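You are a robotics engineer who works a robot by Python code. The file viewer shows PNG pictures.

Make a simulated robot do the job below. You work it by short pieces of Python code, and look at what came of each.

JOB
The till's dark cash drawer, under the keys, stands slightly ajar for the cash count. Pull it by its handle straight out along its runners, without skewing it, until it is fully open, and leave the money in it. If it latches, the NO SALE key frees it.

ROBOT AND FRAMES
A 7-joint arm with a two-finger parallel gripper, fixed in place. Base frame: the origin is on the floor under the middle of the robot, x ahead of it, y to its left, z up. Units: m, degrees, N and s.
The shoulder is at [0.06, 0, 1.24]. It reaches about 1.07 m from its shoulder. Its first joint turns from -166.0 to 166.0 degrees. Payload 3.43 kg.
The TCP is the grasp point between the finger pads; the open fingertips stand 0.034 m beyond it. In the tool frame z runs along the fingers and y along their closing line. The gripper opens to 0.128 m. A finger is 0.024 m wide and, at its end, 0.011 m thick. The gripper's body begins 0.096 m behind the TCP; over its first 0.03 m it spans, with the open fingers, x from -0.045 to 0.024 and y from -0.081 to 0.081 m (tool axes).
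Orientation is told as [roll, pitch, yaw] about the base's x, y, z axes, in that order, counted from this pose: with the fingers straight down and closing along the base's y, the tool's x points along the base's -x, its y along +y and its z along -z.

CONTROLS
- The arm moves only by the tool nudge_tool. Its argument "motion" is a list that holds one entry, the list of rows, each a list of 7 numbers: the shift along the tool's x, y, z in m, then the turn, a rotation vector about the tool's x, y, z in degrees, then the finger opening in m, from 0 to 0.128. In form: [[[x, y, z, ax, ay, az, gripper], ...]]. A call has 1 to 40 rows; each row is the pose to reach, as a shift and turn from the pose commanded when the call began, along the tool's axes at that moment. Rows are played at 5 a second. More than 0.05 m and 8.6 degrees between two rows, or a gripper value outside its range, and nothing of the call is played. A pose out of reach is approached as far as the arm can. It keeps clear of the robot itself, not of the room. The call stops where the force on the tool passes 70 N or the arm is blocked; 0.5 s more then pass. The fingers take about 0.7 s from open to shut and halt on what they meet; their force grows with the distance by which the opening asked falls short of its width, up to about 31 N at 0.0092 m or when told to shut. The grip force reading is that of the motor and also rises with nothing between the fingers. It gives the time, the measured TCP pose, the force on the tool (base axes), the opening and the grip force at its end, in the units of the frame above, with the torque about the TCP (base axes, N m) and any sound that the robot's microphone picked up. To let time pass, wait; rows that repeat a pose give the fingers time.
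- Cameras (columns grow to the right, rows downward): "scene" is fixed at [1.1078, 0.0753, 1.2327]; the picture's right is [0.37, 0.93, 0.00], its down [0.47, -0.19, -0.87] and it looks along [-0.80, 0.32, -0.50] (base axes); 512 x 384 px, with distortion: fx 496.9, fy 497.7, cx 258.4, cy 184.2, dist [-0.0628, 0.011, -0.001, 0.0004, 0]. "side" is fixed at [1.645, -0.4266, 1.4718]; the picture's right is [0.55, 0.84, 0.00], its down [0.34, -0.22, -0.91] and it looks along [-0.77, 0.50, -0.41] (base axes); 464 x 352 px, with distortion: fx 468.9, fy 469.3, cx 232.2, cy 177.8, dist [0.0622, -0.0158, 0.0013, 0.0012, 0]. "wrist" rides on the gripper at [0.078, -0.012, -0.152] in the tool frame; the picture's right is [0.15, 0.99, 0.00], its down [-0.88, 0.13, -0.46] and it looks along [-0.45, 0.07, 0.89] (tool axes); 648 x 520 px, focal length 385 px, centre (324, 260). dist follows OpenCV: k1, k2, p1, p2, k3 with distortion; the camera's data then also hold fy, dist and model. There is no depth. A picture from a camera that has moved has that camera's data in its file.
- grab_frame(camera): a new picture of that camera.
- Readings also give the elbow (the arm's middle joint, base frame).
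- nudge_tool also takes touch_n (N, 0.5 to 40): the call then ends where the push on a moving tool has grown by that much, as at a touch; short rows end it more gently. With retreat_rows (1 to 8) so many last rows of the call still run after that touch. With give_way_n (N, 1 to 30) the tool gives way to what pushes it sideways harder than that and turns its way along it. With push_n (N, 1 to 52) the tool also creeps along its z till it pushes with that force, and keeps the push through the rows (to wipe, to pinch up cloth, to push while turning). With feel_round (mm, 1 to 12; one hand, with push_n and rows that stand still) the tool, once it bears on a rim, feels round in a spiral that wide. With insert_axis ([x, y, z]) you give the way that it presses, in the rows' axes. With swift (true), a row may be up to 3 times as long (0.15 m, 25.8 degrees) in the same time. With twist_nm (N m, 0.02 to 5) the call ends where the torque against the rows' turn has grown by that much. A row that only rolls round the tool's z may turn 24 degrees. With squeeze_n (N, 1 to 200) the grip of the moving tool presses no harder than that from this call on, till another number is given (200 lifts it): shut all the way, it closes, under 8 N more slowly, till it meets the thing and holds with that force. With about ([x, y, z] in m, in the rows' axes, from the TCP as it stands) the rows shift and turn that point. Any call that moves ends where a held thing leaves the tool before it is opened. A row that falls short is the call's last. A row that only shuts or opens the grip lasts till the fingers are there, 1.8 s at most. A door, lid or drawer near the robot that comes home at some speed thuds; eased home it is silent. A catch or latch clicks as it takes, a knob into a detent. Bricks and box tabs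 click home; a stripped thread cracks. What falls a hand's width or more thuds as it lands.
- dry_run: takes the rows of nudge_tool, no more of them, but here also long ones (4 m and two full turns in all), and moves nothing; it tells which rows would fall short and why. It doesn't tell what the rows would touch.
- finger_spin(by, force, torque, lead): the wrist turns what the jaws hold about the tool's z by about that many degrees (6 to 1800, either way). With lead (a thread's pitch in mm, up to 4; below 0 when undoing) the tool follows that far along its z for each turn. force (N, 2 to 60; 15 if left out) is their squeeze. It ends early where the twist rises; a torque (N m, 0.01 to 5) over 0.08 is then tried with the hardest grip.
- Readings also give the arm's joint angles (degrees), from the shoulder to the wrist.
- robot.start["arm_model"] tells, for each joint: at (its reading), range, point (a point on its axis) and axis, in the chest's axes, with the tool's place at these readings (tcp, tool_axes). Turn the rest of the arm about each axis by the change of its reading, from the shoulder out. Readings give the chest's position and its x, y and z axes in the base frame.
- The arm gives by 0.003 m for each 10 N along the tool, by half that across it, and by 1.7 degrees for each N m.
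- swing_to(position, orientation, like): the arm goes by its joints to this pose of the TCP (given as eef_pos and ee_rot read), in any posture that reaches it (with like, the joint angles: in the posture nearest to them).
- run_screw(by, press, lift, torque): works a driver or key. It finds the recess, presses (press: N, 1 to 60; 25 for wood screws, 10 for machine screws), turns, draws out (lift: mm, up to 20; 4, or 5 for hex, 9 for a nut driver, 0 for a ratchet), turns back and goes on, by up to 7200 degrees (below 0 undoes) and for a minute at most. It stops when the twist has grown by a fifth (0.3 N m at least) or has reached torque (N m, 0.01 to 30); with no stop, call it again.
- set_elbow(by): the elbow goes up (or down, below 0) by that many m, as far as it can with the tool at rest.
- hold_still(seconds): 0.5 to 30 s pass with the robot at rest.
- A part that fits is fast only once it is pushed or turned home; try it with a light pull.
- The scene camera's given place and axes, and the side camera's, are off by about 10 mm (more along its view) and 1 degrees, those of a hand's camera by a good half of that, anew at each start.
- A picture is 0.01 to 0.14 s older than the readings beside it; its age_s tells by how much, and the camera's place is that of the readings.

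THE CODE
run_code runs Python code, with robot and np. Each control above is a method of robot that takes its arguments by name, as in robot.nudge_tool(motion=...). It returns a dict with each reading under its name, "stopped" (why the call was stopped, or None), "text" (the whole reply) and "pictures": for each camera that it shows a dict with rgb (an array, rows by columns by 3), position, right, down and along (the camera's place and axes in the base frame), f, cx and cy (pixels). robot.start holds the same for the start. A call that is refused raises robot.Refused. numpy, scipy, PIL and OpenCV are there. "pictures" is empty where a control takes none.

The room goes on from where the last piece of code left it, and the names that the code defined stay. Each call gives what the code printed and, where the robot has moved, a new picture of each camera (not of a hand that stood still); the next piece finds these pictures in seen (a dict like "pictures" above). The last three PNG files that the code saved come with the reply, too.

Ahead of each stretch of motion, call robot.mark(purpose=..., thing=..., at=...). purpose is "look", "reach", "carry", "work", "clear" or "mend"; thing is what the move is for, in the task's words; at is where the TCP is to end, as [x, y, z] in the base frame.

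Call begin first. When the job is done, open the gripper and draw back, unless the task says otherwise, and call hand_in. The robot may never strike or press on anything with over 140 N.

Request:
begin()

```text
The code runs in /workdir/runs/start0.
clock: 0.0
eef_pos: [0.6619, 0.3964, 1.0119]
ee_rot: [0.0, 0.0, 0.0]
force: [-0.6, -0.4, 0.2]
ft_torque: [-0.01, 0.0, 0.04]
gripper_width: 0.1279
grasp_force: 0.1
joint angles: [-0.9, 92.4, -90.4, 69.3, 92.4, -90.5, 70.1]
elbow: [0.4934, 0.0505, 1.2594]
chest position: [0.0603, 0.0002, 1.2392]
chest axes: [[1.0, 0.0, 0.0], [0.0, 1.0, 0.0], [0.0, 0.0, 1.0]]
at 0 s; pictures: scene, wrist, side
```

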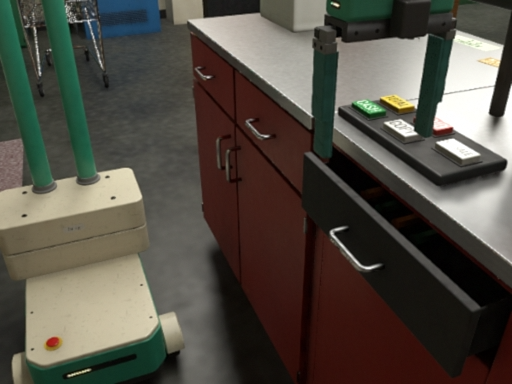

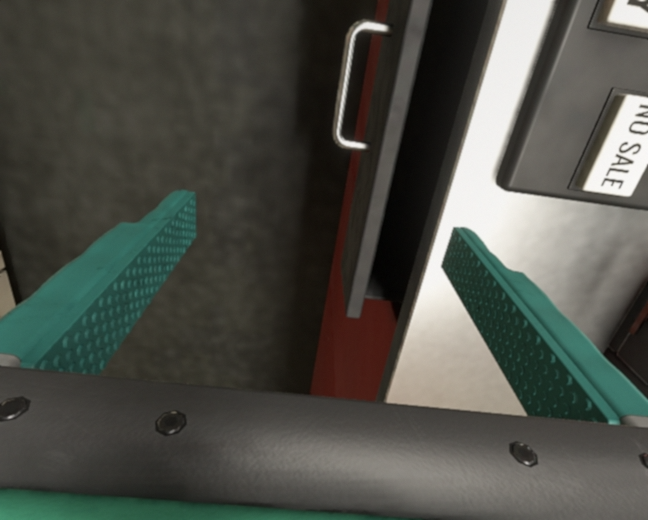

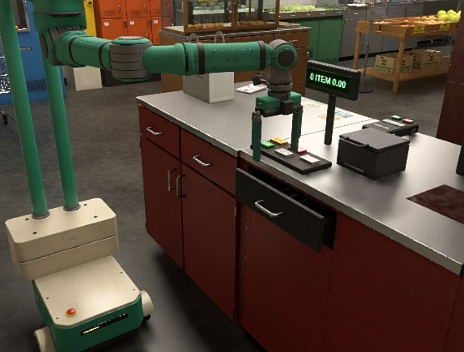

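```python
from PIL import Image
import cv2, json
S=robot.start
print({k:(v if k not in('pictures',) else None) for k,v in S.items()})
for n,p in S['pictures'].items():
    print(n,{k:v for k,v in p.items() if k!='rgb'})
    Image.fromarray(p['rgb']).resize((p['rgb'].shape[1]*3,p['rgb'].shape[0]*3),Image.BICUBIC).save(f'{n}0.png')
```

```text
{'stopped': None, 'text': 'clock: 0.0\neef_pos: [0.6619, 0.3964, 1.0119]\nee_rot: [0.0, 0.0, 0.0]\nforce: [-0.6, -0.4, 0.2]\nft_torque: [-0.01, 0.0, 0.04]\ngripper_width: 0.1279\ngrasp_force: 0.1\njoint angles: [-0.9, 92.4, -90.4, 69.3, 92.4, -90.5, 70.1]\nelbow: [0.4934, 0.0505, 1.2594]\nchest position: [0.0603, 0.0002, 1.2392]\nchest axes: [[1.0, 0.0, 0.0], [0.0, 1.0, 0.0], [0.0, 0.0, 1.0]]', 'clock': 0.0, 'eef_pos': [0.6619, 0.3964, 1.0119], 'ee_rot': [0.0, 0.0, 0.0], 'force': [-0.6, -0.4, 0.2], 'ft_torque': [-0.01, 0.0, 0.04], 'gripper_width': 0.1279, 'grasp_force': 0.1, 'joint angles': [-0.9, 92.4, -90.4, 69.3, 92.4, -90.5, 70.1], 'elbow': [0.4934, 0.0505, 1.2594], 'chest position': [0.0603, 0.0002, 1.2392], 'chest axes': [[1.0, 0.0, 0.0], [0.0, 1.0, 0.0], [0.0, 0.0, 1.0]], 'pictures': None, 'arm_model': {'at': [-0.88, 92.44, -90.36, 69.26, 92.42, -90.53, 70.14], 'range': [[-164.0, 164.0], [-84.0, 124.0], [-147.0, 147.0], [2.0, 147.0], [-164.0, 164.0], [-115.0, 115.0], [-172.0, 172.0]], 'point': [[0.0, -0.0001, 0.1002], [0.0, -0.0001, 0.0002], [0.1303, 0.0019, 0.0057], [0.4336, 0.0472, 0.0184], [0.5136, 0.1494, 0.0212], [0.6026, 0.3958, 0.0236], [0.6026, 0.3959, -0.0464]], 'axis': [[0.0, 0.0, -1.0], [0.0154, -0.9999, 0.0], [0.999, 0.0153, 0.0425], [-0.0426, 0.0057, 0.9991], [0.3397, 0.9405, 0.0092], [0.9405, -0.3397, -0.0001], [-0.0001, 0.0001, -1.0]], 'slides': [False, False, False, False, False, False, False], 'tcp': [0.6026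, 0.3959, -0.2274], 'tool_axes': [[-1.0, 0.0, 0.0001], [0.0, 1.0, 0.0001], [-0.0001, 0.0001, -1.0]]}}
scene {'position': array([1.1078, 0.0753, 1.2327]), 'right': array([0.3716, 0.9284, 0.    ]), 'down': array([ 0.465 , -0.1861, -0.8655]), 'along': array([-0.8036,  0.3216, -0.5009]), 'f': 496.9, 'cx': 258.4, 'cy': 184.2, 'fy': 497.7, 'dist': array([-0.0628,  0.011 , -0.001 ,  0.0004,  0.    ]), 'model': 'radial', 'age_s': 0.037}
wrist {'position': array([0.5859, 0.3836, 1.1648]), 'right': array([-0.1476,  0.989 ,  0.0015]), 'down': array([0.8803, 0.1307, 0.4562]), 'along': array([ 0.451 ,  0.0686, -0.89  ]), 'f': 385.3, 'cx': 324.0, 'cy': 260.0, 'age_s': 0.043}
side {'position': array([ 1.645 , -0.4266,  1.4718]), 'right': array([0.5457, 0.838 , 0.    ]), 'down': array([ 0.3403, -0.2216, -0.9138]), 'along': array([-0.7658,  0.4987, -0.4061]), 'f': 468.9, 'cx': 232.2, 'cy': 177.8, 'fy': 469.3, 'dist': array([ 0.0622, -0.0158,  0.0013,  0.0012,  0.    ]), 'model': 'radial', 'age_s': 0.033}
at 0 s; pictures: scene0.png, wrist0.png, side0.png
```

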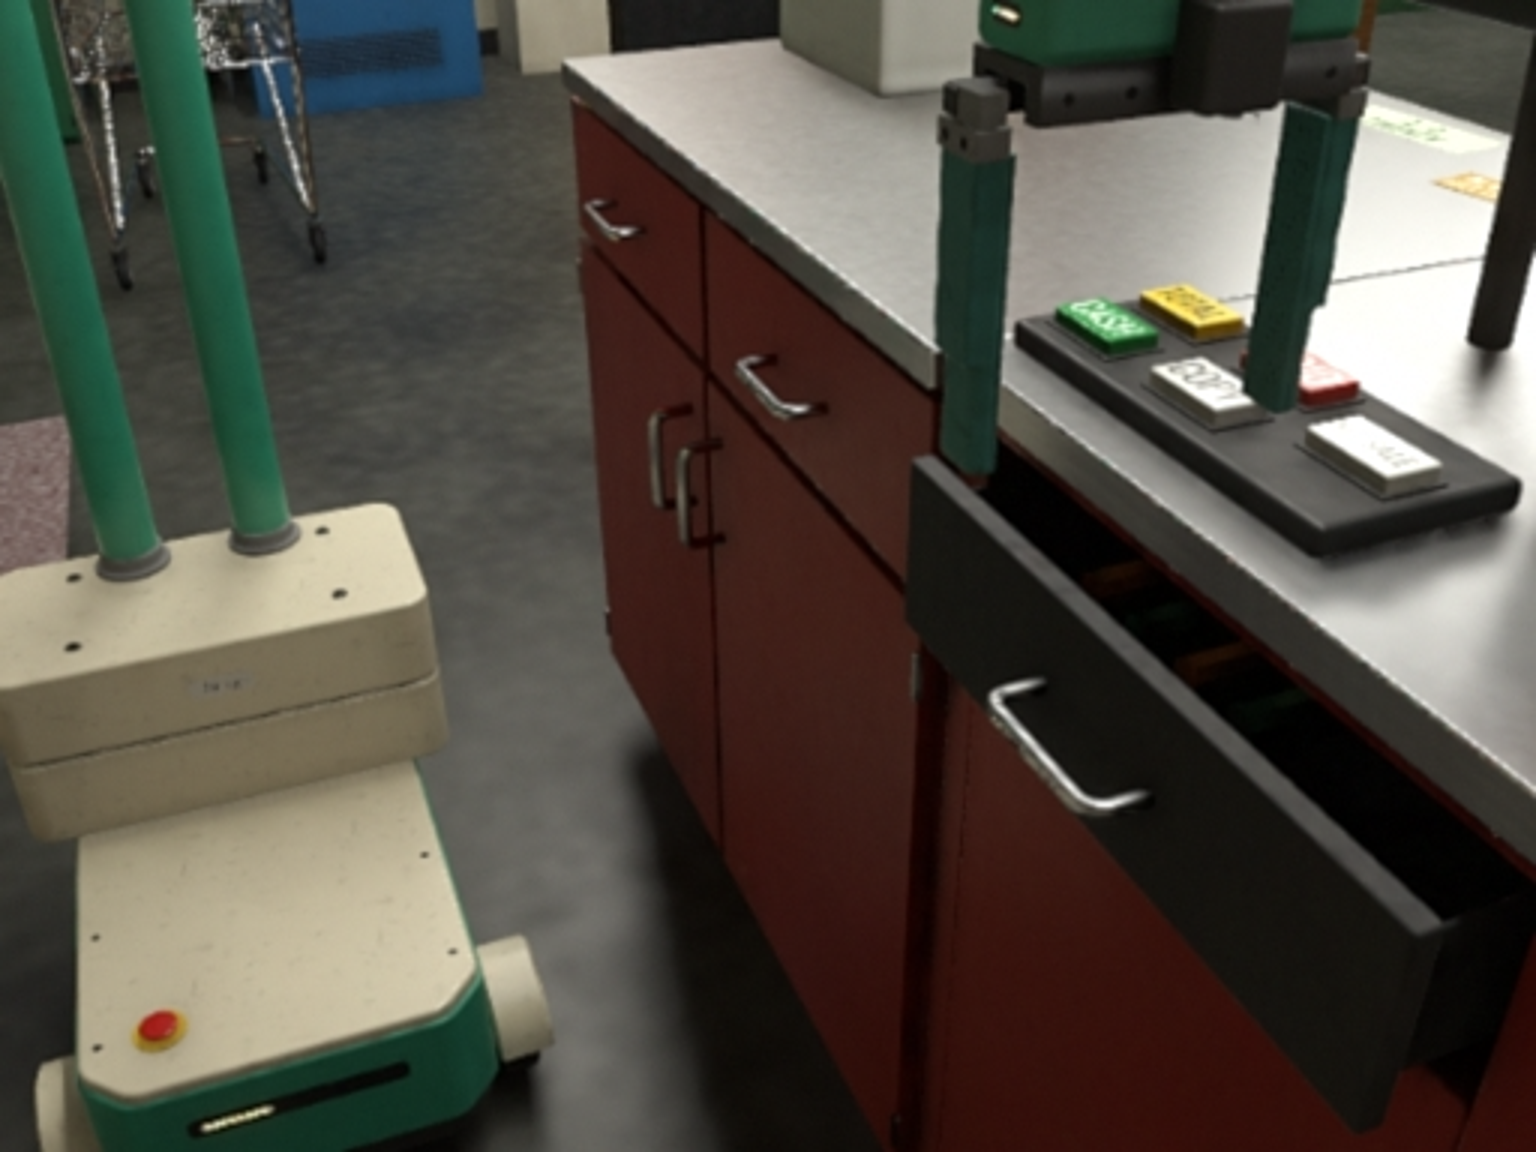

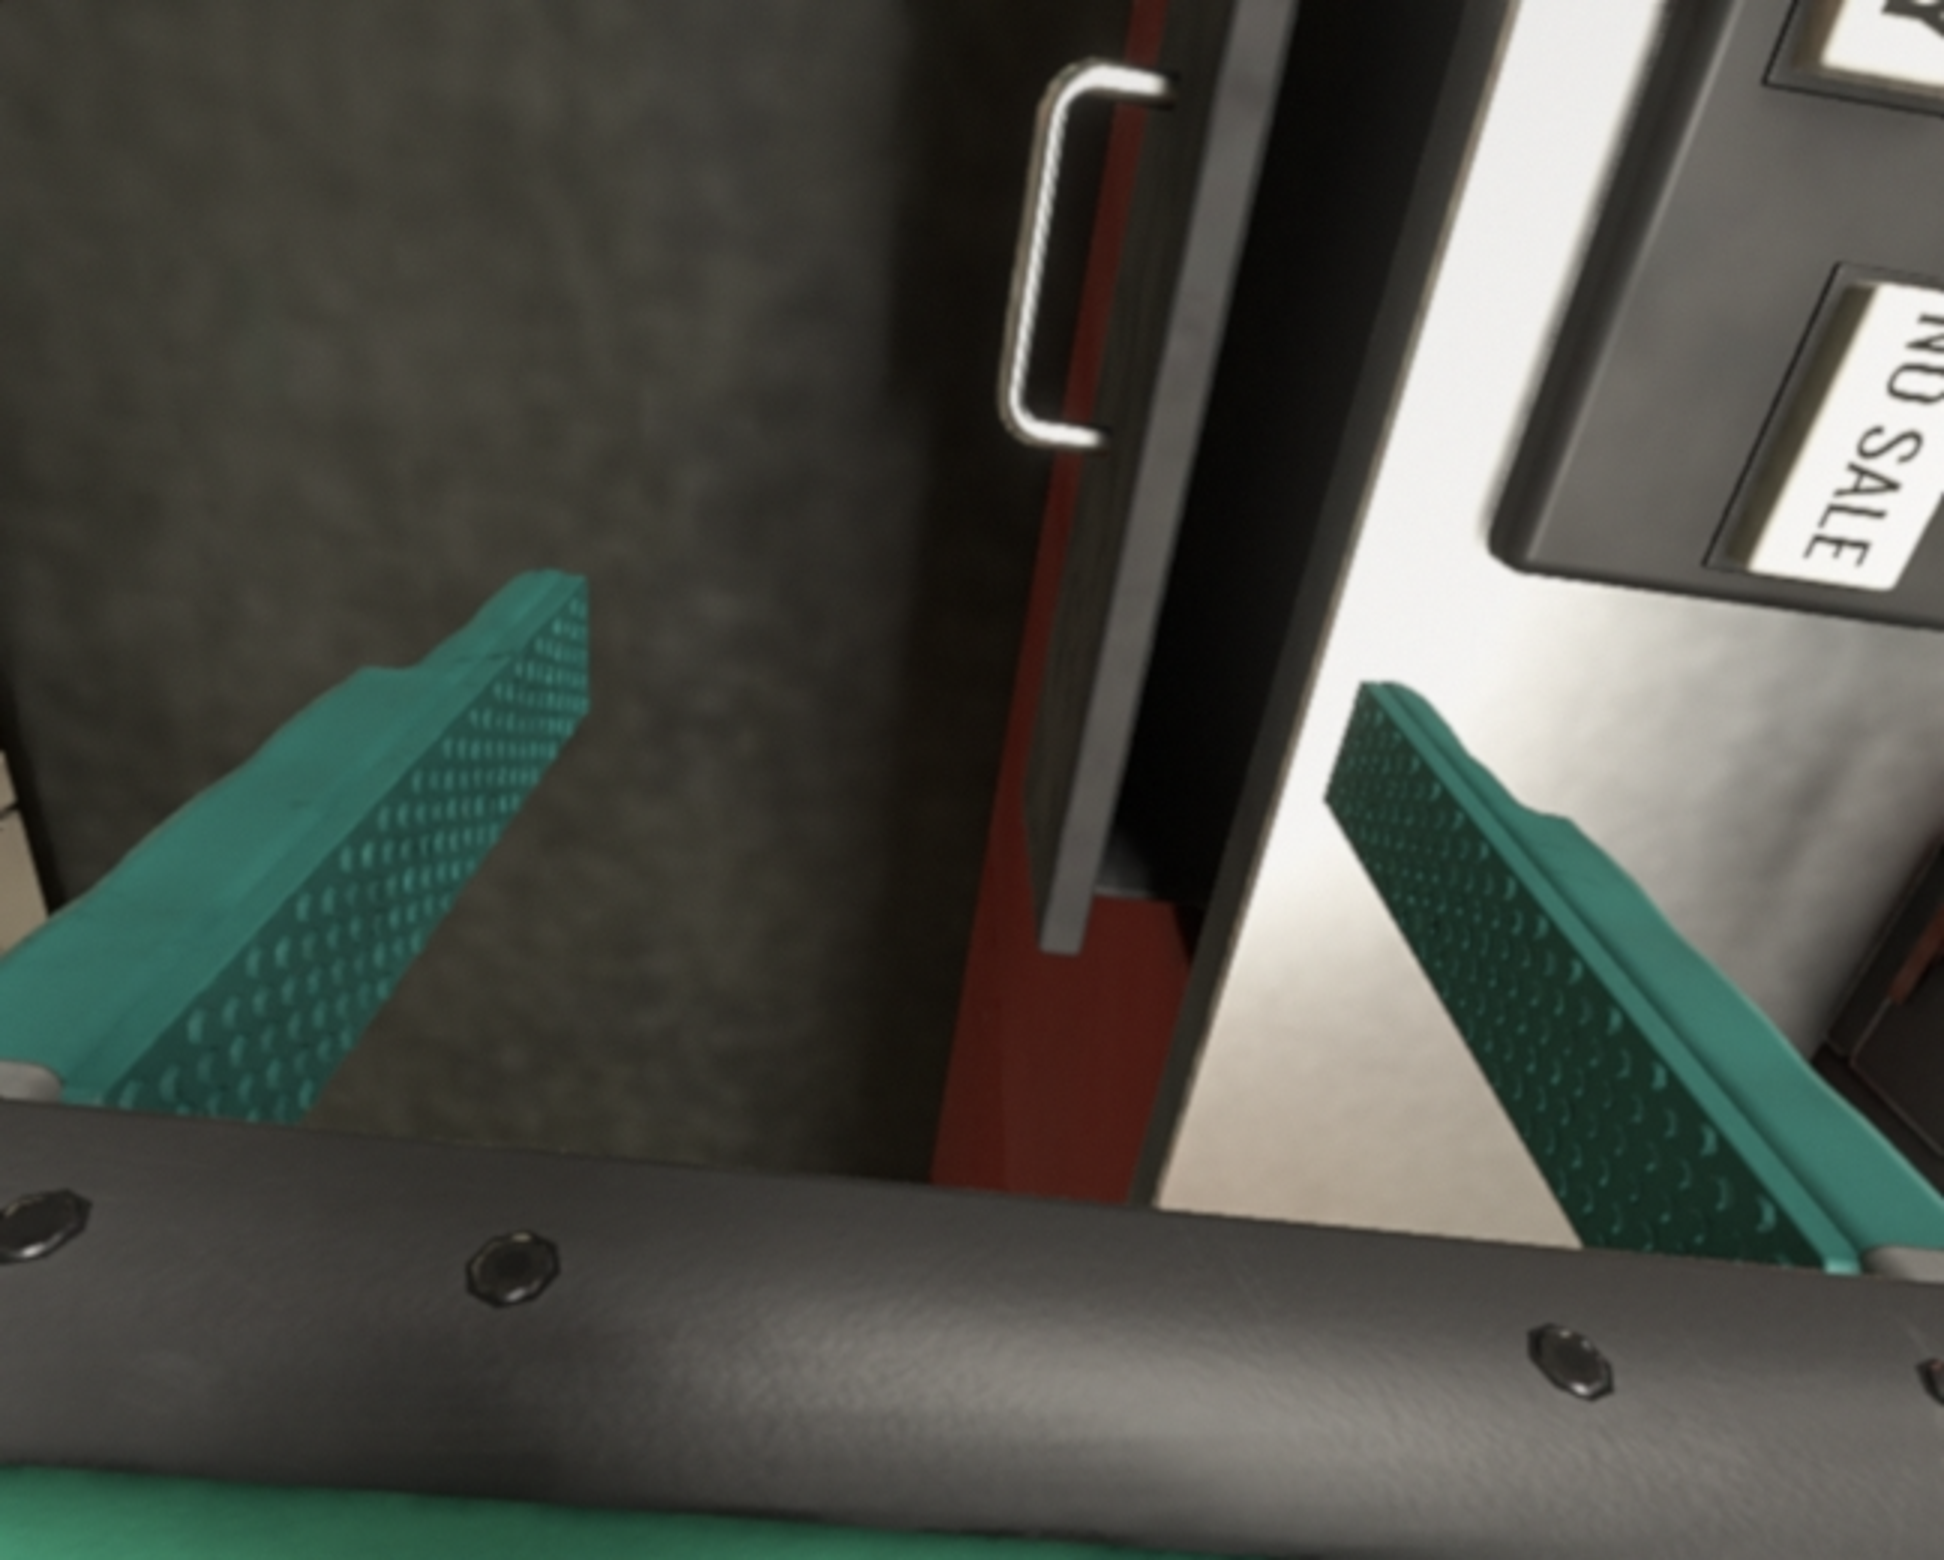

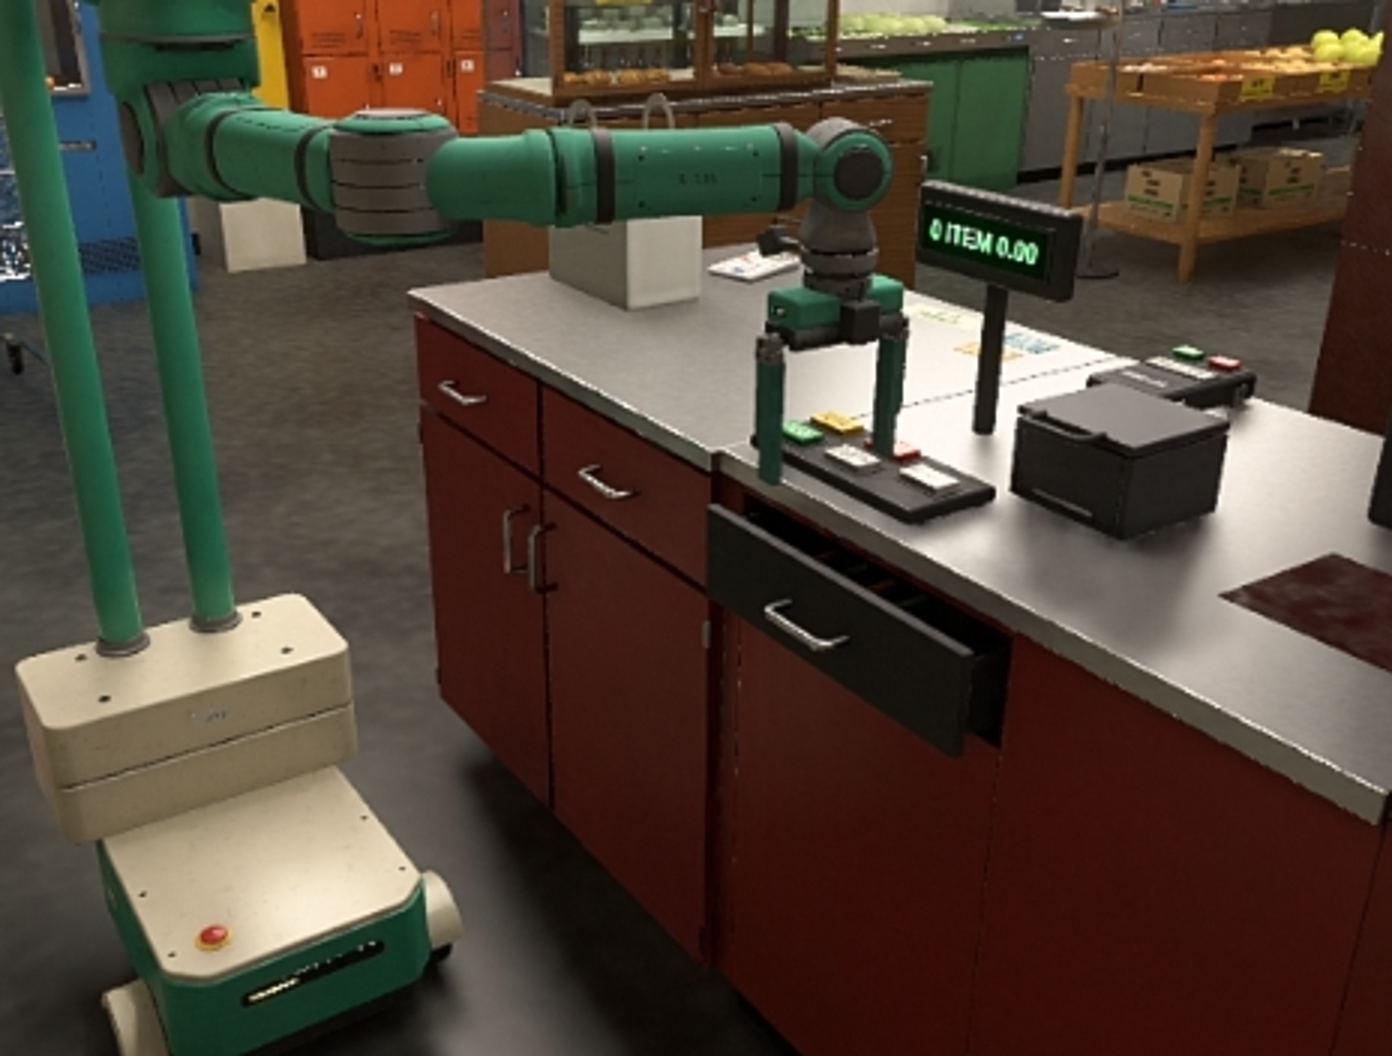

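```python
from scipy.spatial.transform import Rotation as Rot
def ray(p,uv):
    K=np.array([[p['f'],0,p['cx']],[0,p.get('fy',p['f']),p['cy']],[0,0,1.]])
    d=np.array(p.get('dist',np.zeros(5)),float)
    xy=cv2.undistortPoints(np.array([[uv]],float),K,d)[0,0]
    v=xy[0]*np.array(p['right'])+xy[1]*np.array(p['down'])+np.array(p['along'])
    return np.array(p['position']),v/np.linalg.norm(v)
def proj(p,X):
    K=np.array([[p['f'],0,p['cx']],[0,p.get('fy',p['f']),p['cy']],[0,0,1.]])
    d=np.array(p.get('dist',np.zeros(5)),float)
    Xc=np.array([p['right'],p['down'],p['along']])@(np.array(X)-p['position'])
    return cv2.projectPoints(Xc[None],np.zeros(3),np.zeros(3),K,d)[0].ravel()
def tri(rs):
    A=np.zeros((3,3));b=np.zeros(3)
    for o,v in rs:
        M=np.eye(3)-np.outer(v,v);A+=M;b+=M@o
    X=np.linalg.solve(A,b)
    return X,[np.linalg.norm(np.cross(X-o,v)) for o,v in rs]
P0=S['pictures']
def o3(uv,k=3): return ((uv[0]+.5)/k-.5,(uv[1]+.5)/k-.5)
F={'near top front':dict(scene=(1418,937),wrist=(1041,951),side=(962,657)),
'near top back':dict(scene=(1445,925),wrist=(1078,953),side=(975,652)),
'far top front':dict(scene=(915,460),side=(709,506)),
'near bottom front':dict(scene=(1358,1130),side=(950,756),wrist=(1022,800)),
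'far foot':dict(scene=(1042,685),wrist=(1172,88),side=(790,603)),
'near foot':dict(scene=(1148,797),wrist=(1108,440),side=(847,638)),
'far bend':dict(scene=(997,698),wrist=(1068,88),side=(770,609)),
'near bend':dict(scene=(1090,806),wrist=(1022,425),side=(817,645)),
'nosale corner':dict(scene=(1385,477),wrist=(1748,572),side=(932,487)),
'tipL':dict(scene=(993,472),wrist=(588,712),side=(781,483)),
'tipR':dict(scene=(1270,410),wrist=(1326,797),side=(884,458)),
}
np.set_printoptions(precision=4,suppress=True)
for k,f in F.items():
    print(k,*tri([ray(P0[c],o3(uv)) for c,uv in f.items()]))
    if 'wrist' in f:
        for c in('scene','side'):
            print('    ',c,*tri([ray(P0[cc],o3(f[cc])) for cc in (c,'wrist')]))
for s in(-1,1):
  for dx in (-.012,.012):
    X=np.array(S['eef_pos'])+[dx,s*.064,-.034]
    print(X,[ (c,(proj(P0[c],X)+.5)*3-.5) for c in P0])
```

```text
near top front [0.8133 0.4366 0.8315] [np.float64(0.014762022434647361), np.float64(0.006664372032473022), np.float64(0.021075258208562212)]
     scene [0.8204 0.446  0.8312] [np.float64(0.003636414865505799), np.float64(0.003636414865505822)]
     side [0.8071 0.431  0.8319] [np.float64(0.0135789617559179), np.float64(0.013578961755917645)]
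near top back [0.8131 0.4506 0.832 ] [np.float64(0.014199306258563757), np.float64(0.005233740778375028), np.float64(0.019063597145901258)]
     scene [0.8196 0.4593 0.8313] [np.float64(0.0040519029410434814), np.float64(0.004051902941043633)]
     side [0.8069 0.4452 0.8324] [np.float64(0.011811714479631521), np.float64(0.011811714479631301)]
far top front [0.146  0.5752 0.7051] [np.float64(0.009803980624625305), np.float64(0.009803980624625045)]
near bottom front [0.8126 0.4347 0.7223] [np.float64(0.016746382757536673), np.float64(0.02269809780847551), np.float64(0.006104901711976621)]
     scene [0.8196 0.4446 0.7219] [np.float64(0.005110580876104907), np.float64(0.005110580876104894)]
     side [0.8068 0.4281 0.7221] [np.float64(0.01426527873199178), np.float64(0.014265278731992095)]
far foot [0.5477 0.4346 0.7732] [np.float64(0.016449185528373565), np.float64(0.004811145878714911), np.float64(0.020974478561955966)]
     scene [0.5548 0.4424 0.7762] [np.float64(0.0059649139883379025), np.float64(0.005964913988337761)]
     side [0.5441 0.4272 0.7726] [np.float64(0.012790086178589932), np.float64(0.012790086178590088)]
near foot [0.6486 0.4344 0.7751] [np.float64(0.015721659569762503), np.float64(0.005618583439114657), np.float64(0.02130279981422599)]
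     scene [0.6548 0.4434 0.7749] [np.float64(0.004977338487328307), np.float64(0.0049773384873284705)]
     side [0.6442 0.4275 0.7761] [np.float64(0.01339444090297287), np.float64(0.013394440902972666)]
far bend [0.552  0.4046 0.7755] [np.float64(0.016563015441301062), np.float64(0.005066054877324257), np.float64(0.021188735211300148)]
     scene [0.5595 0.4123 0.7794] [np.float64(0.005911647934791171), np.float64(0.005911647934791079)]
     side [0.5484 0.3971 0.7745] [np.float64(0.012967719244646611), np.float64(0.0129677192446465)]
near bend [0.6454 0.4029 0.7757] [np.float64(0.016532489920978846), np.float64(0.009306527241221045), np.float64(0.025781438380673375)]
     scene [0.653  0.4132 0.7779] [np.float64(0.0036632129165655876), np.float64(0.003663212916565699)]
     side [0.6414 0.3956 0.7757] [np.float64(0.017518783270398335), np.float64(0.0175187832703984)]
nosale corner [0.6324 0.5551 0.9172] [np.float64(0.01634022228513422), np.float64(0.007492044982765685), np.float64(0.022594602081671557)]
     scene [0.6373 0.5703 0.9133] [np.float64(0.0029952361787729063), np.float64(0.002995236178773095)]
     side [0.6276 0.5448 0.9212] [np.float64(0.014116859049801096), np.float64(0.014116859049800938)]
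tipL [0.6705 0.3246 0.9802] [np.float64(0.012211207384108694), np.float64(0.007321460808097937), np.float64(0.01939156523908085)]
     scene [0.6768 0.332  0.9812] [np.float64(0.002557093392619096), np.float64(0.0025570933926190396)]
     side [0.6679 0.319  0.9802] [np.float64(0.013311484057351167), np.float64(0.01331148405735113)]
tipR [0.6673 0.4528 0.9822] [np.float64(0.012929585891872854), np.float64(0.007985857856131838), np.float64(0.020404731966380974)]
     scene [0.6735 0.4624 0.9822] [np.float64(0.001807799782943031), np.float64(0.0018077997829428424)]
     side [0.6625 0.4464 0.9841] [np.float64(0.013797262303357682), np.float64(0.013797262303357465)]
[0.6499 0.3324 0.9779] [('scene', array([952.7166, 449.7711])), ('wrist', array([609.01  , 566.2343])), ('side', array([795.2196, 476.1208]))]
[0.6739 0.3324 0.9779] [('scene', array([982.526, 475.982])), ('wrist', array([608.2454, 698.3002])), ('side', array([810.5252, 484.0042]))]
[0.6499 0.4604 0.9779] [('scene', array([1224.5312,  399.9395])), ('wrist', array([1354.8633,  672.1014])), ('side', array([898.5008, 450.2629]))]
[0.6739 0.4604 0.9779] [('scene', array([1260.5913,  422.6906])), ('wrist', array([1315.9232,  793.256 ])), ('side', array([914.5225, 457.4425]))]
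at 0 s; pictures: none, as the robot has not moved
```

```python
R0=np.diag([-1.,1,-1])
def Rof(rpy): return Rot.from_euler('xyz',rpy,degrees=True).as_matrix()@R0
def rows_from(p0,Ra,poses):
    out=[]
    for p,R,g in poses:
        out.append([*(Ra.T@(np.array(p)-p0)),*Rot.from_matrix(Ra.T@R).as_rotvec(degrees=True),g])
    return [[float(x) for x in r] for r in out]
p0=np.array(S['eef_pos']);Ra=Rof(S['ee_rot'])
for roll in (90,75):
    Rg=Rof([roll,0,0])
    poses=[([0.63,0.31,0.9],Rof([45,0,0]),.08),([0.605,0.32,0.777],Rg,.05),([0.605,0.40,0.777],Rg,.05)]+[([0.605,y,0.777],Rg,.0) for y in (0.3,0.2,0.1,0.05,0.0,-0.05)]
    r=robot.dry_run(motion=[rows_from(p0,Ra,poses)]);print(r['text'])
def crop(p,box,k,name,gamma=1.0):
    im=p['rgb'][box[1]:box[3],box[0]:box[2]]
    im=(255*(im/255.)**gamma).astype(np.uint8)
    Image.fromarray(im).resize((im.shape[1]*k,im.shape[0]*k),Image.BICUBIC).save(name)
crop(P0['scene'],(290,110,512,384),5,'a.png',.6)
crop(P0['wrist'],(300,0,520,330),4,'b.png',.6)
crop(P0['side'],(225,130,345,260),9,'c.png',.6)
```

```text
every row is in reach
every row is in reach
at 0 s; pictures: scene, wrist, side, a.png, b.png, c.png
```

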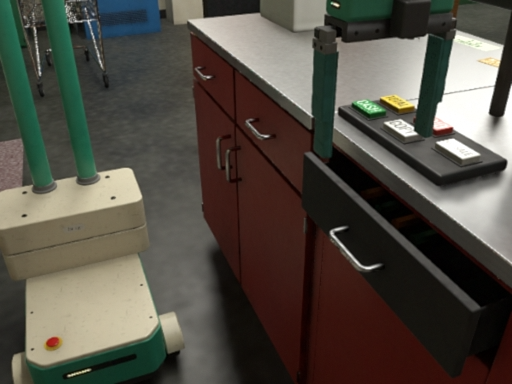

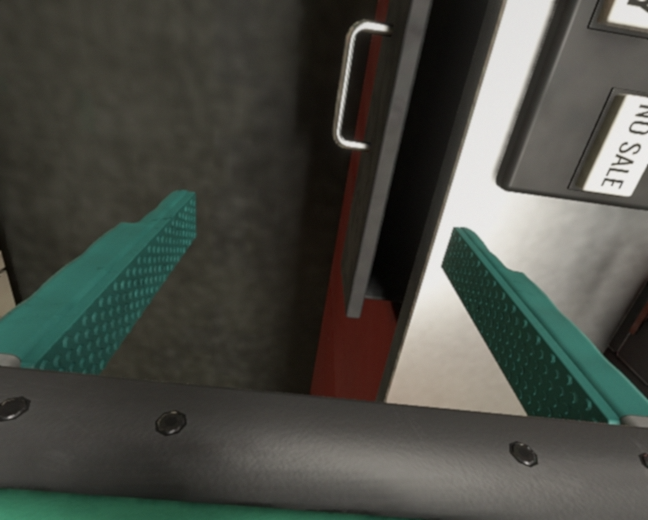

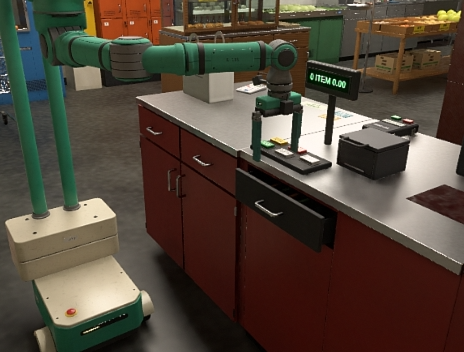

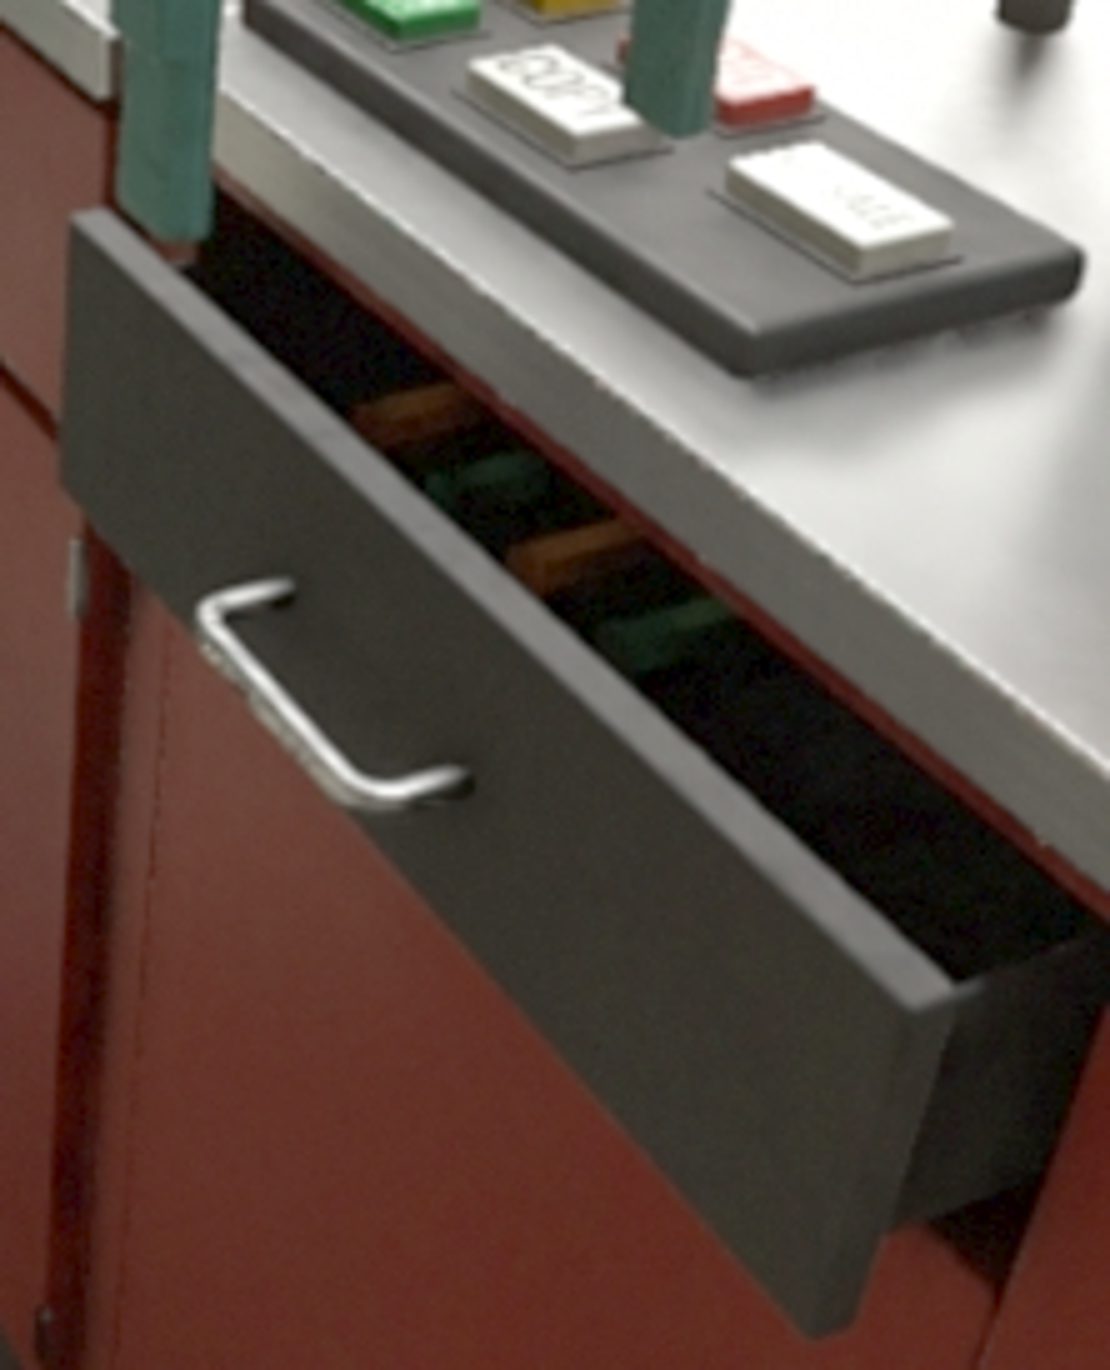

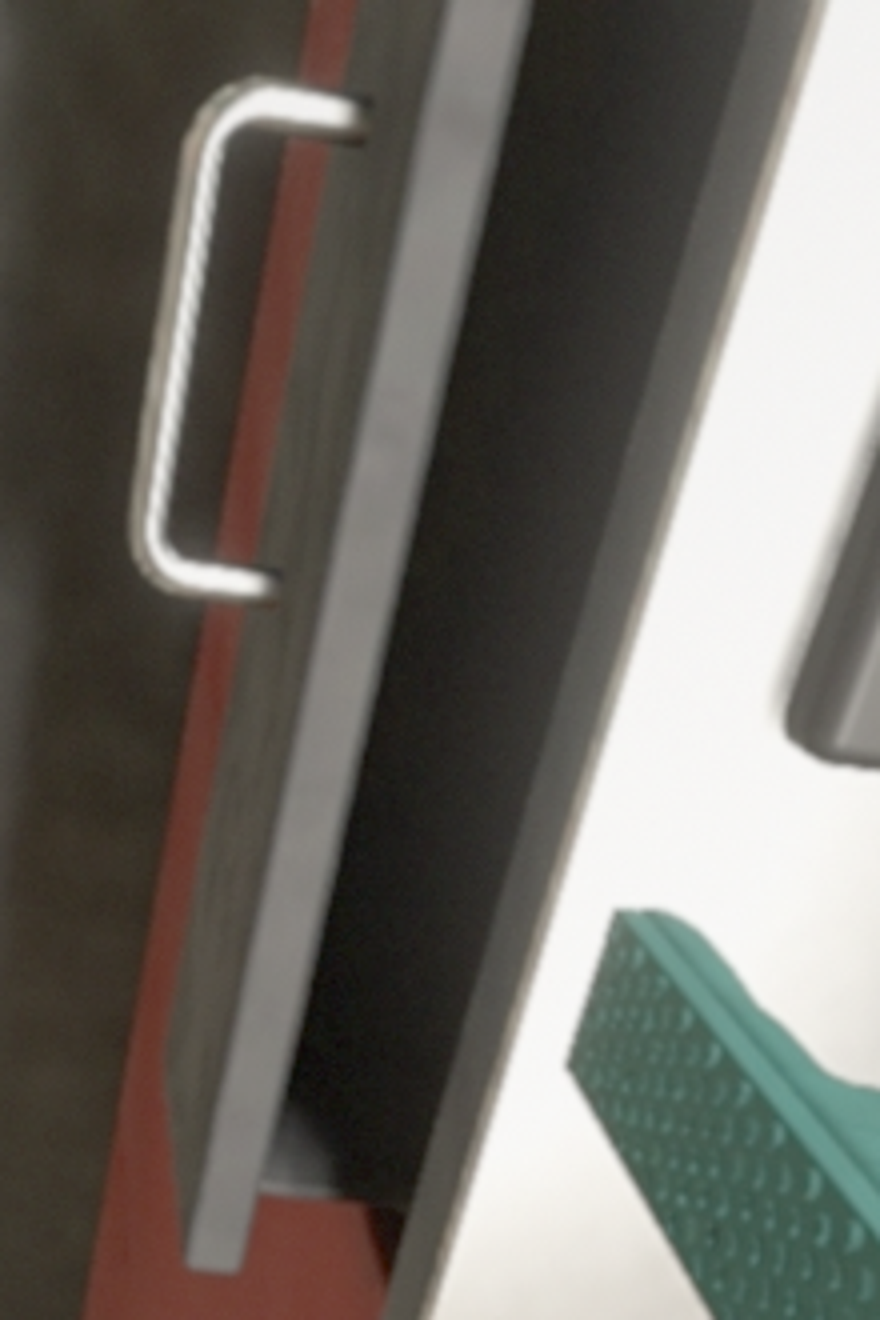

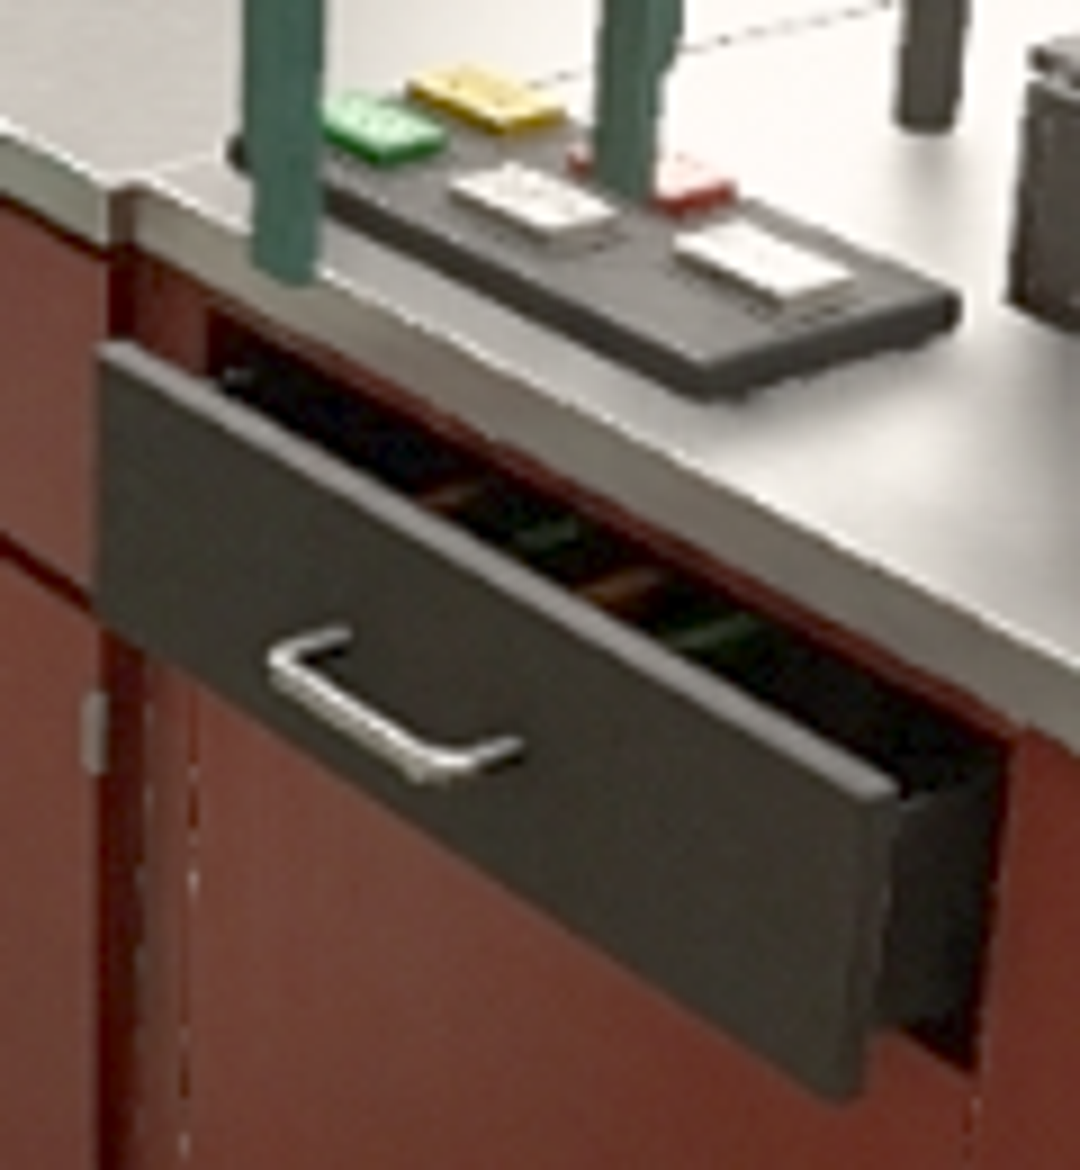

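```python
from scipy.optimize import least_squares
def uc(uv,box,k): return np.array([(uv[0]+.5)/k-.5+box[0],(uv[1]+.5)/k-.5+box[1]])
A=lambda *uv:uc(uv,(290,110),5);B=lambda *uv:uc(uv,(300,0),4);C=lambda *uv:uc(uv,(225,130),9)
views={'scene':(P0['scene'],0),'side':(P0['side'],1),'w0':(P0['wrist'],2)}
def cam(v,x):
    p,i=views[v];d=x[6*i:6*i+6];M=np.array([p['right'],p['down'],p['along']]).T
    M2=M@Rot.from_rotvec(d[3:],degrees=True).as_matrix()
    q=dict(p);q['position']=p['position']+M@d[:3];q['right'],q['down'],q['along']=M2.T;return q
tools={0:(p0,Ra,.1279)}
def model(x):
    c=x[18:21];Rz=Rot.from_euler('z',x[21],degrees=True).as_matrix();W,H,T,L,D,hz,ex=x[22:29]
    l=dict(ntf=[W,0,H],ntb=[W,T,H],ftf=[-W,0,H],ftb=[-W,T,H],nbf=[W,0,-H],fbf=[-W,0,-H],ff=[-L,0,hz],nf=[L,0,hz],fb=[-L,-D,hz],nb=[L,-D,hz],mid=[0,-D,hz])
    m={k:c+Rz@np.array(v) for k,v in l.items()}
    m['key']=x[29:32]
    for t,(p,R,g) in tools.items():
        for s,n in((-1,'L'),(1,'R')):
            for sx,nn in((1,'c'),(-1,'f')):
                m[f'{n}{nn}{t}']=p+R@np.array([sx*.012,s*(g/2+ex),.034])
    return m
obs=[('scene','ntf',A(912,1012)),('scene','ntb',A(957,990)),('scene','ftf',A(72,218)),('scene','ftb',A(108,208)),('scene','nbf',A(812,1340)),('scene','fbf',A(60,484)),('scene','ff',A(284,594)),('scene','nf',A(460,783)),('scene','key',A(860,247)),
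('side','ntf',C(868,803)),('side','ntb',C(897,787)),('side','ftf',C(98,350)),('side','ftb',C(132,340)),('side','nbf',C(836,1104)),('side','fbf',C(96,622)),('side','ff',C(345,640)),('side','nf',C(517,748)),('side','key',C(785,298)),
('w0','ntf',B(186,1270)),('w0','ntb',B(238,1274)),('w0','nbf',B(163,1075)),('w0','ff',B(367,120)),('w0','nf',B(279,586)),('w0','key',np.array(o3((1748,572)))),
('w0','Rc0',B(617,912)),('w0','Rf0',B(567,1066)),('w0','Lc0',np.array(o3((585,575)))),('w0','Lf0',np.array(o3((588,712)))),
('scene','Lf0',A(210,236)),('scene','Rf0',A(675,138)),('scene','Rc0',A(624,102)),('side','Lf0',C(316,282))]
lines=[('w0','ntf','ftf',B(447,0)),('w0','ntb','ftb',B(532,0)),('w0','fb','nb',B(200,200)),('w0','fb','nb',B(152,500)),('scene','fb','nb',A(275,712)),('side','fb','nb',C(350,722))]
def res(x):
    m=model(x);cs={v:cam(v,x) for v in views};r=[]
    for v,k,uv in obs: r+=list((proj(cs[v],m[k])-uv)/(1.5 if k[0] in'LR' else .8))
    for v,a,b,uv in lines:
        pa,pb=proj(cs[v],m[a]),proj(cs[v],m[b]);d=(pb-pa)/np.linalg.norm(pb-pa);e=uv-pa
        r.append((d[0]*e[1]-d[1]*e[0])/.7)
    for i,s in enumerate((1,1,.55)):
        r+=list(x[6*i:6*i+3]/(np.array([.006,.006,.01])*s))+list(x[6*i+3:6*i+6]/(.7*s))
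    r.append(x[28]/.001)
    return np.array(r)
x0=np.r_[np.zeros(18),.605,.443,.777,0,.21,.055,.013,.05,.035,0,0,.637,.57,.913]
sol=least_squares(res,x0,x_scale='jac');xs=sol.x
sd=np.sqrt(np.diag(np.linalg.inv(sol.jac.T@sol.jac)))
print(xs[:18].reshape(3,6));print(xs[18:]);print(sd[18:]);print(np.round(sol.fun,1));print(model(xs)['mid'])
```

```text
[[-0.0012  0.0015  0.0011 -0.0343 -0.4575  0.3695]
 [ 0.0041  0.0007 -0.0022  0.0352  0.9217 -0.1933]
 [-0.0001 -0.0018  0.0054  0.1042  0.2942  0.4298]]
[ 0.602   0.4428  0.7716 -0.0237  0.2154  0.0563  0.0152  0.0501  0.0347
 -0.0025  0.0008  0.6363  0.5672  0.9106]
[0.0013 0.001  0.0024 0.2406 0.0016 0.0007 0.0005 0.0006 0.0006 0.001
 0.0006 0.001  0.0018 0.0019]
[-1.2 -0.4  0.6  0.4 -0.9  0.1 -0.5  0.8 -0.6 -0.  -0.5 -0.8  1.1  0.5
  1.2 -0.4  0.8 -0.3 -0.5 -0.4  0.4  0.  -0.1  0.4 -0.4  0.6 -0.   0.
 -0.3 -1.8  0.2  0.8  0.4  0.9 -0.  -0.5 -1.   0.4  0.6  1.2 -0.2 -1.9
  1.5  0.3  0.7  0.3 -0.3 -0.3  0.1 -0.9 -0.4  1.   0.3  0.1 -0.1 -0.2
  0.  -0.3  0.7  0.3 -0.6  0.2  0.6  0.2  0.5  0.4 -0.3  0.4 -0.3  0.2
 -0.2  0.2  0.1 -0.  -0.7  0.5  0.7  0.1 -0.2  0.1  1.3 -0.3 -0.  -0.5
  1.   0.3  0.8  1.1  0.8]
[0.6019 0.4081 0.7691]
at 0 s; pictures: none, as the robot has not moved
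```

```python
Bz=np.array([p0,[0.645,0.35,0.94],[0.602,0.29,0.78],[0.602,0.345,0.770]])
N=18;poses=[]
for i in range(1,N+1):
    t=i/N;s=3*t*t-2*t**3
    p=(1-s)**3*Bz[0]+3*(1-s)**2*s*Bz[1]+3*(1-s)*s*s*Bz[2]+s**3*Bz[3]
    R=Rof([90*s,0,0]);g=.128+(.045-.128)*s
    poses.append((p,R,g))
rows=rows_from(p0,Ra,poses)
d=robot.dry_run(motion=[rows]);print(d['text'])
if 'every row' in d['text']:
    robot.mark(purpose='reach',thing="the cash drawer's handle",at=[0.602,0.398,0.770])
    r=robot.nudge_tool(motion=[rows]);print(r['text']);r1=r
    pc,Rc=poses[-1][0],poses[-1][1]
    crop(r['pictures']['wrist'],(0,0,648,520),3,'a.png',.6)
    crop(robot.grab_frame(camera='scene')['pictures']['scene'],(200,170,420,320),6,'b.png',.6)
    crop(robot.grab_frame(camera='side')['pictures']['side'],(180,160,320,260),9,'c.png',.6)
```

```text
every row is in reach
clock: 3.9
eef_pos: [0.6034, 0.3441, 0.7694]
ee_rot: [90.2, 0.2, 0.2]
force: [0.3, -0.1, 0.8]
ft_torque: [0.0, -0.02, -0.01]
gripper_width: 0.0449
grasp_force: 0.1
joint angles: [31.0, 29.4, -69.7, 68.3, 123.6, -59.5, -10.9]
elbow: [0.2736, -0.0851, 0.865]
joints allow a turn about the tool's z of: [200.0, -160.0]
chest position: [0.0602, 0.0001, 1.2392]
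chest axes: [[1.0, 0.0, 0.0001], [0.0, 1.0, 0.0], [-0.0001, 0.0, 1.0]]
Traceback (most recent call last):
  File "code5", line 15, in <module>
    crop(r['pictures']['wrist'],(0,0,648,520),3,'a.png',.6)
         ~~~~~~~~~~~~~^^^^^^^^^
KeyError: 'wrist'
at 4 s; pictures: scene, wrist, side
```

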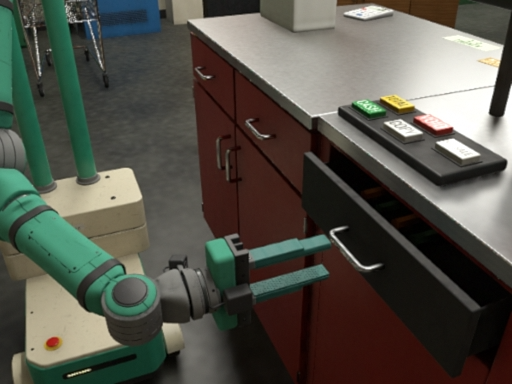

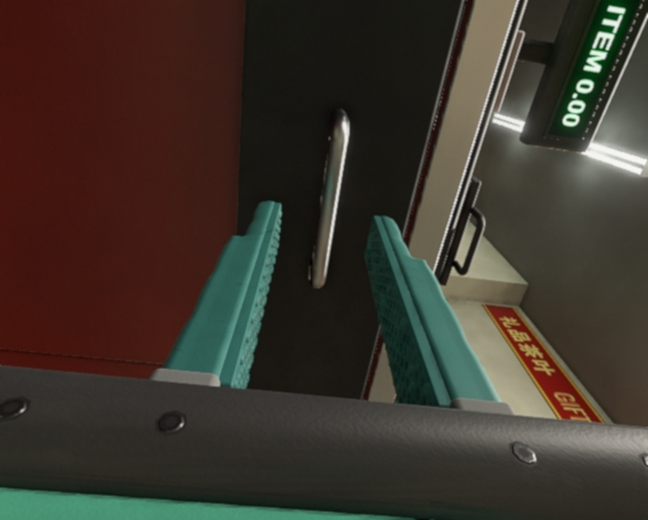

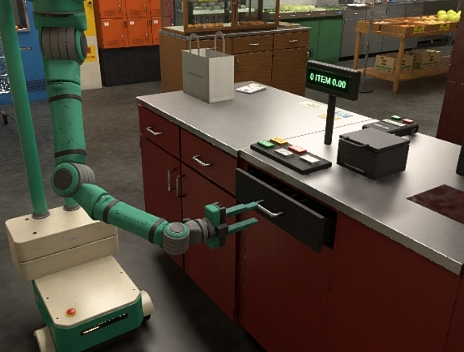

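```python
P1=dict(seen)
views['w1']=(P1['wrist'],2)
tools[1]=(np.array(r1['eef_pos']),Rof(r1['ee_rot']),r1['gripper_width'])
from PIL import ImageDraw
def over(p,v,box,k,name,x,gamma=.6):
    crop(p,box,k,name,gamma);im=Image.open(name);d=ImageDraw.Draw(im)
    for n,X in model(x).items():
        if n.endswith('0'):continue
        u=(proj(cam(v,x),X)-box[:2]+.5)*k-.5
        if abs(u).max()<5000:
            d.ellipse([u[0]-3,u[1]-3,u[0]+3,u[1]+3],outline='yellow');d.text((u[0]+5,u[1]),n,fill='yellow')
    im.save(name)
over(P1['wrist'],'w1',(210,80,470,320),5,'a.png',xs)
over(P1['scene'],'scene',(280,205,400,305),10,'b.png',xs)
over(P1['side'],'side',(215,185,300,245),12,'c.png',xs)
```

```text
at 4 s; pictures: a.png, b.png, c.png
```

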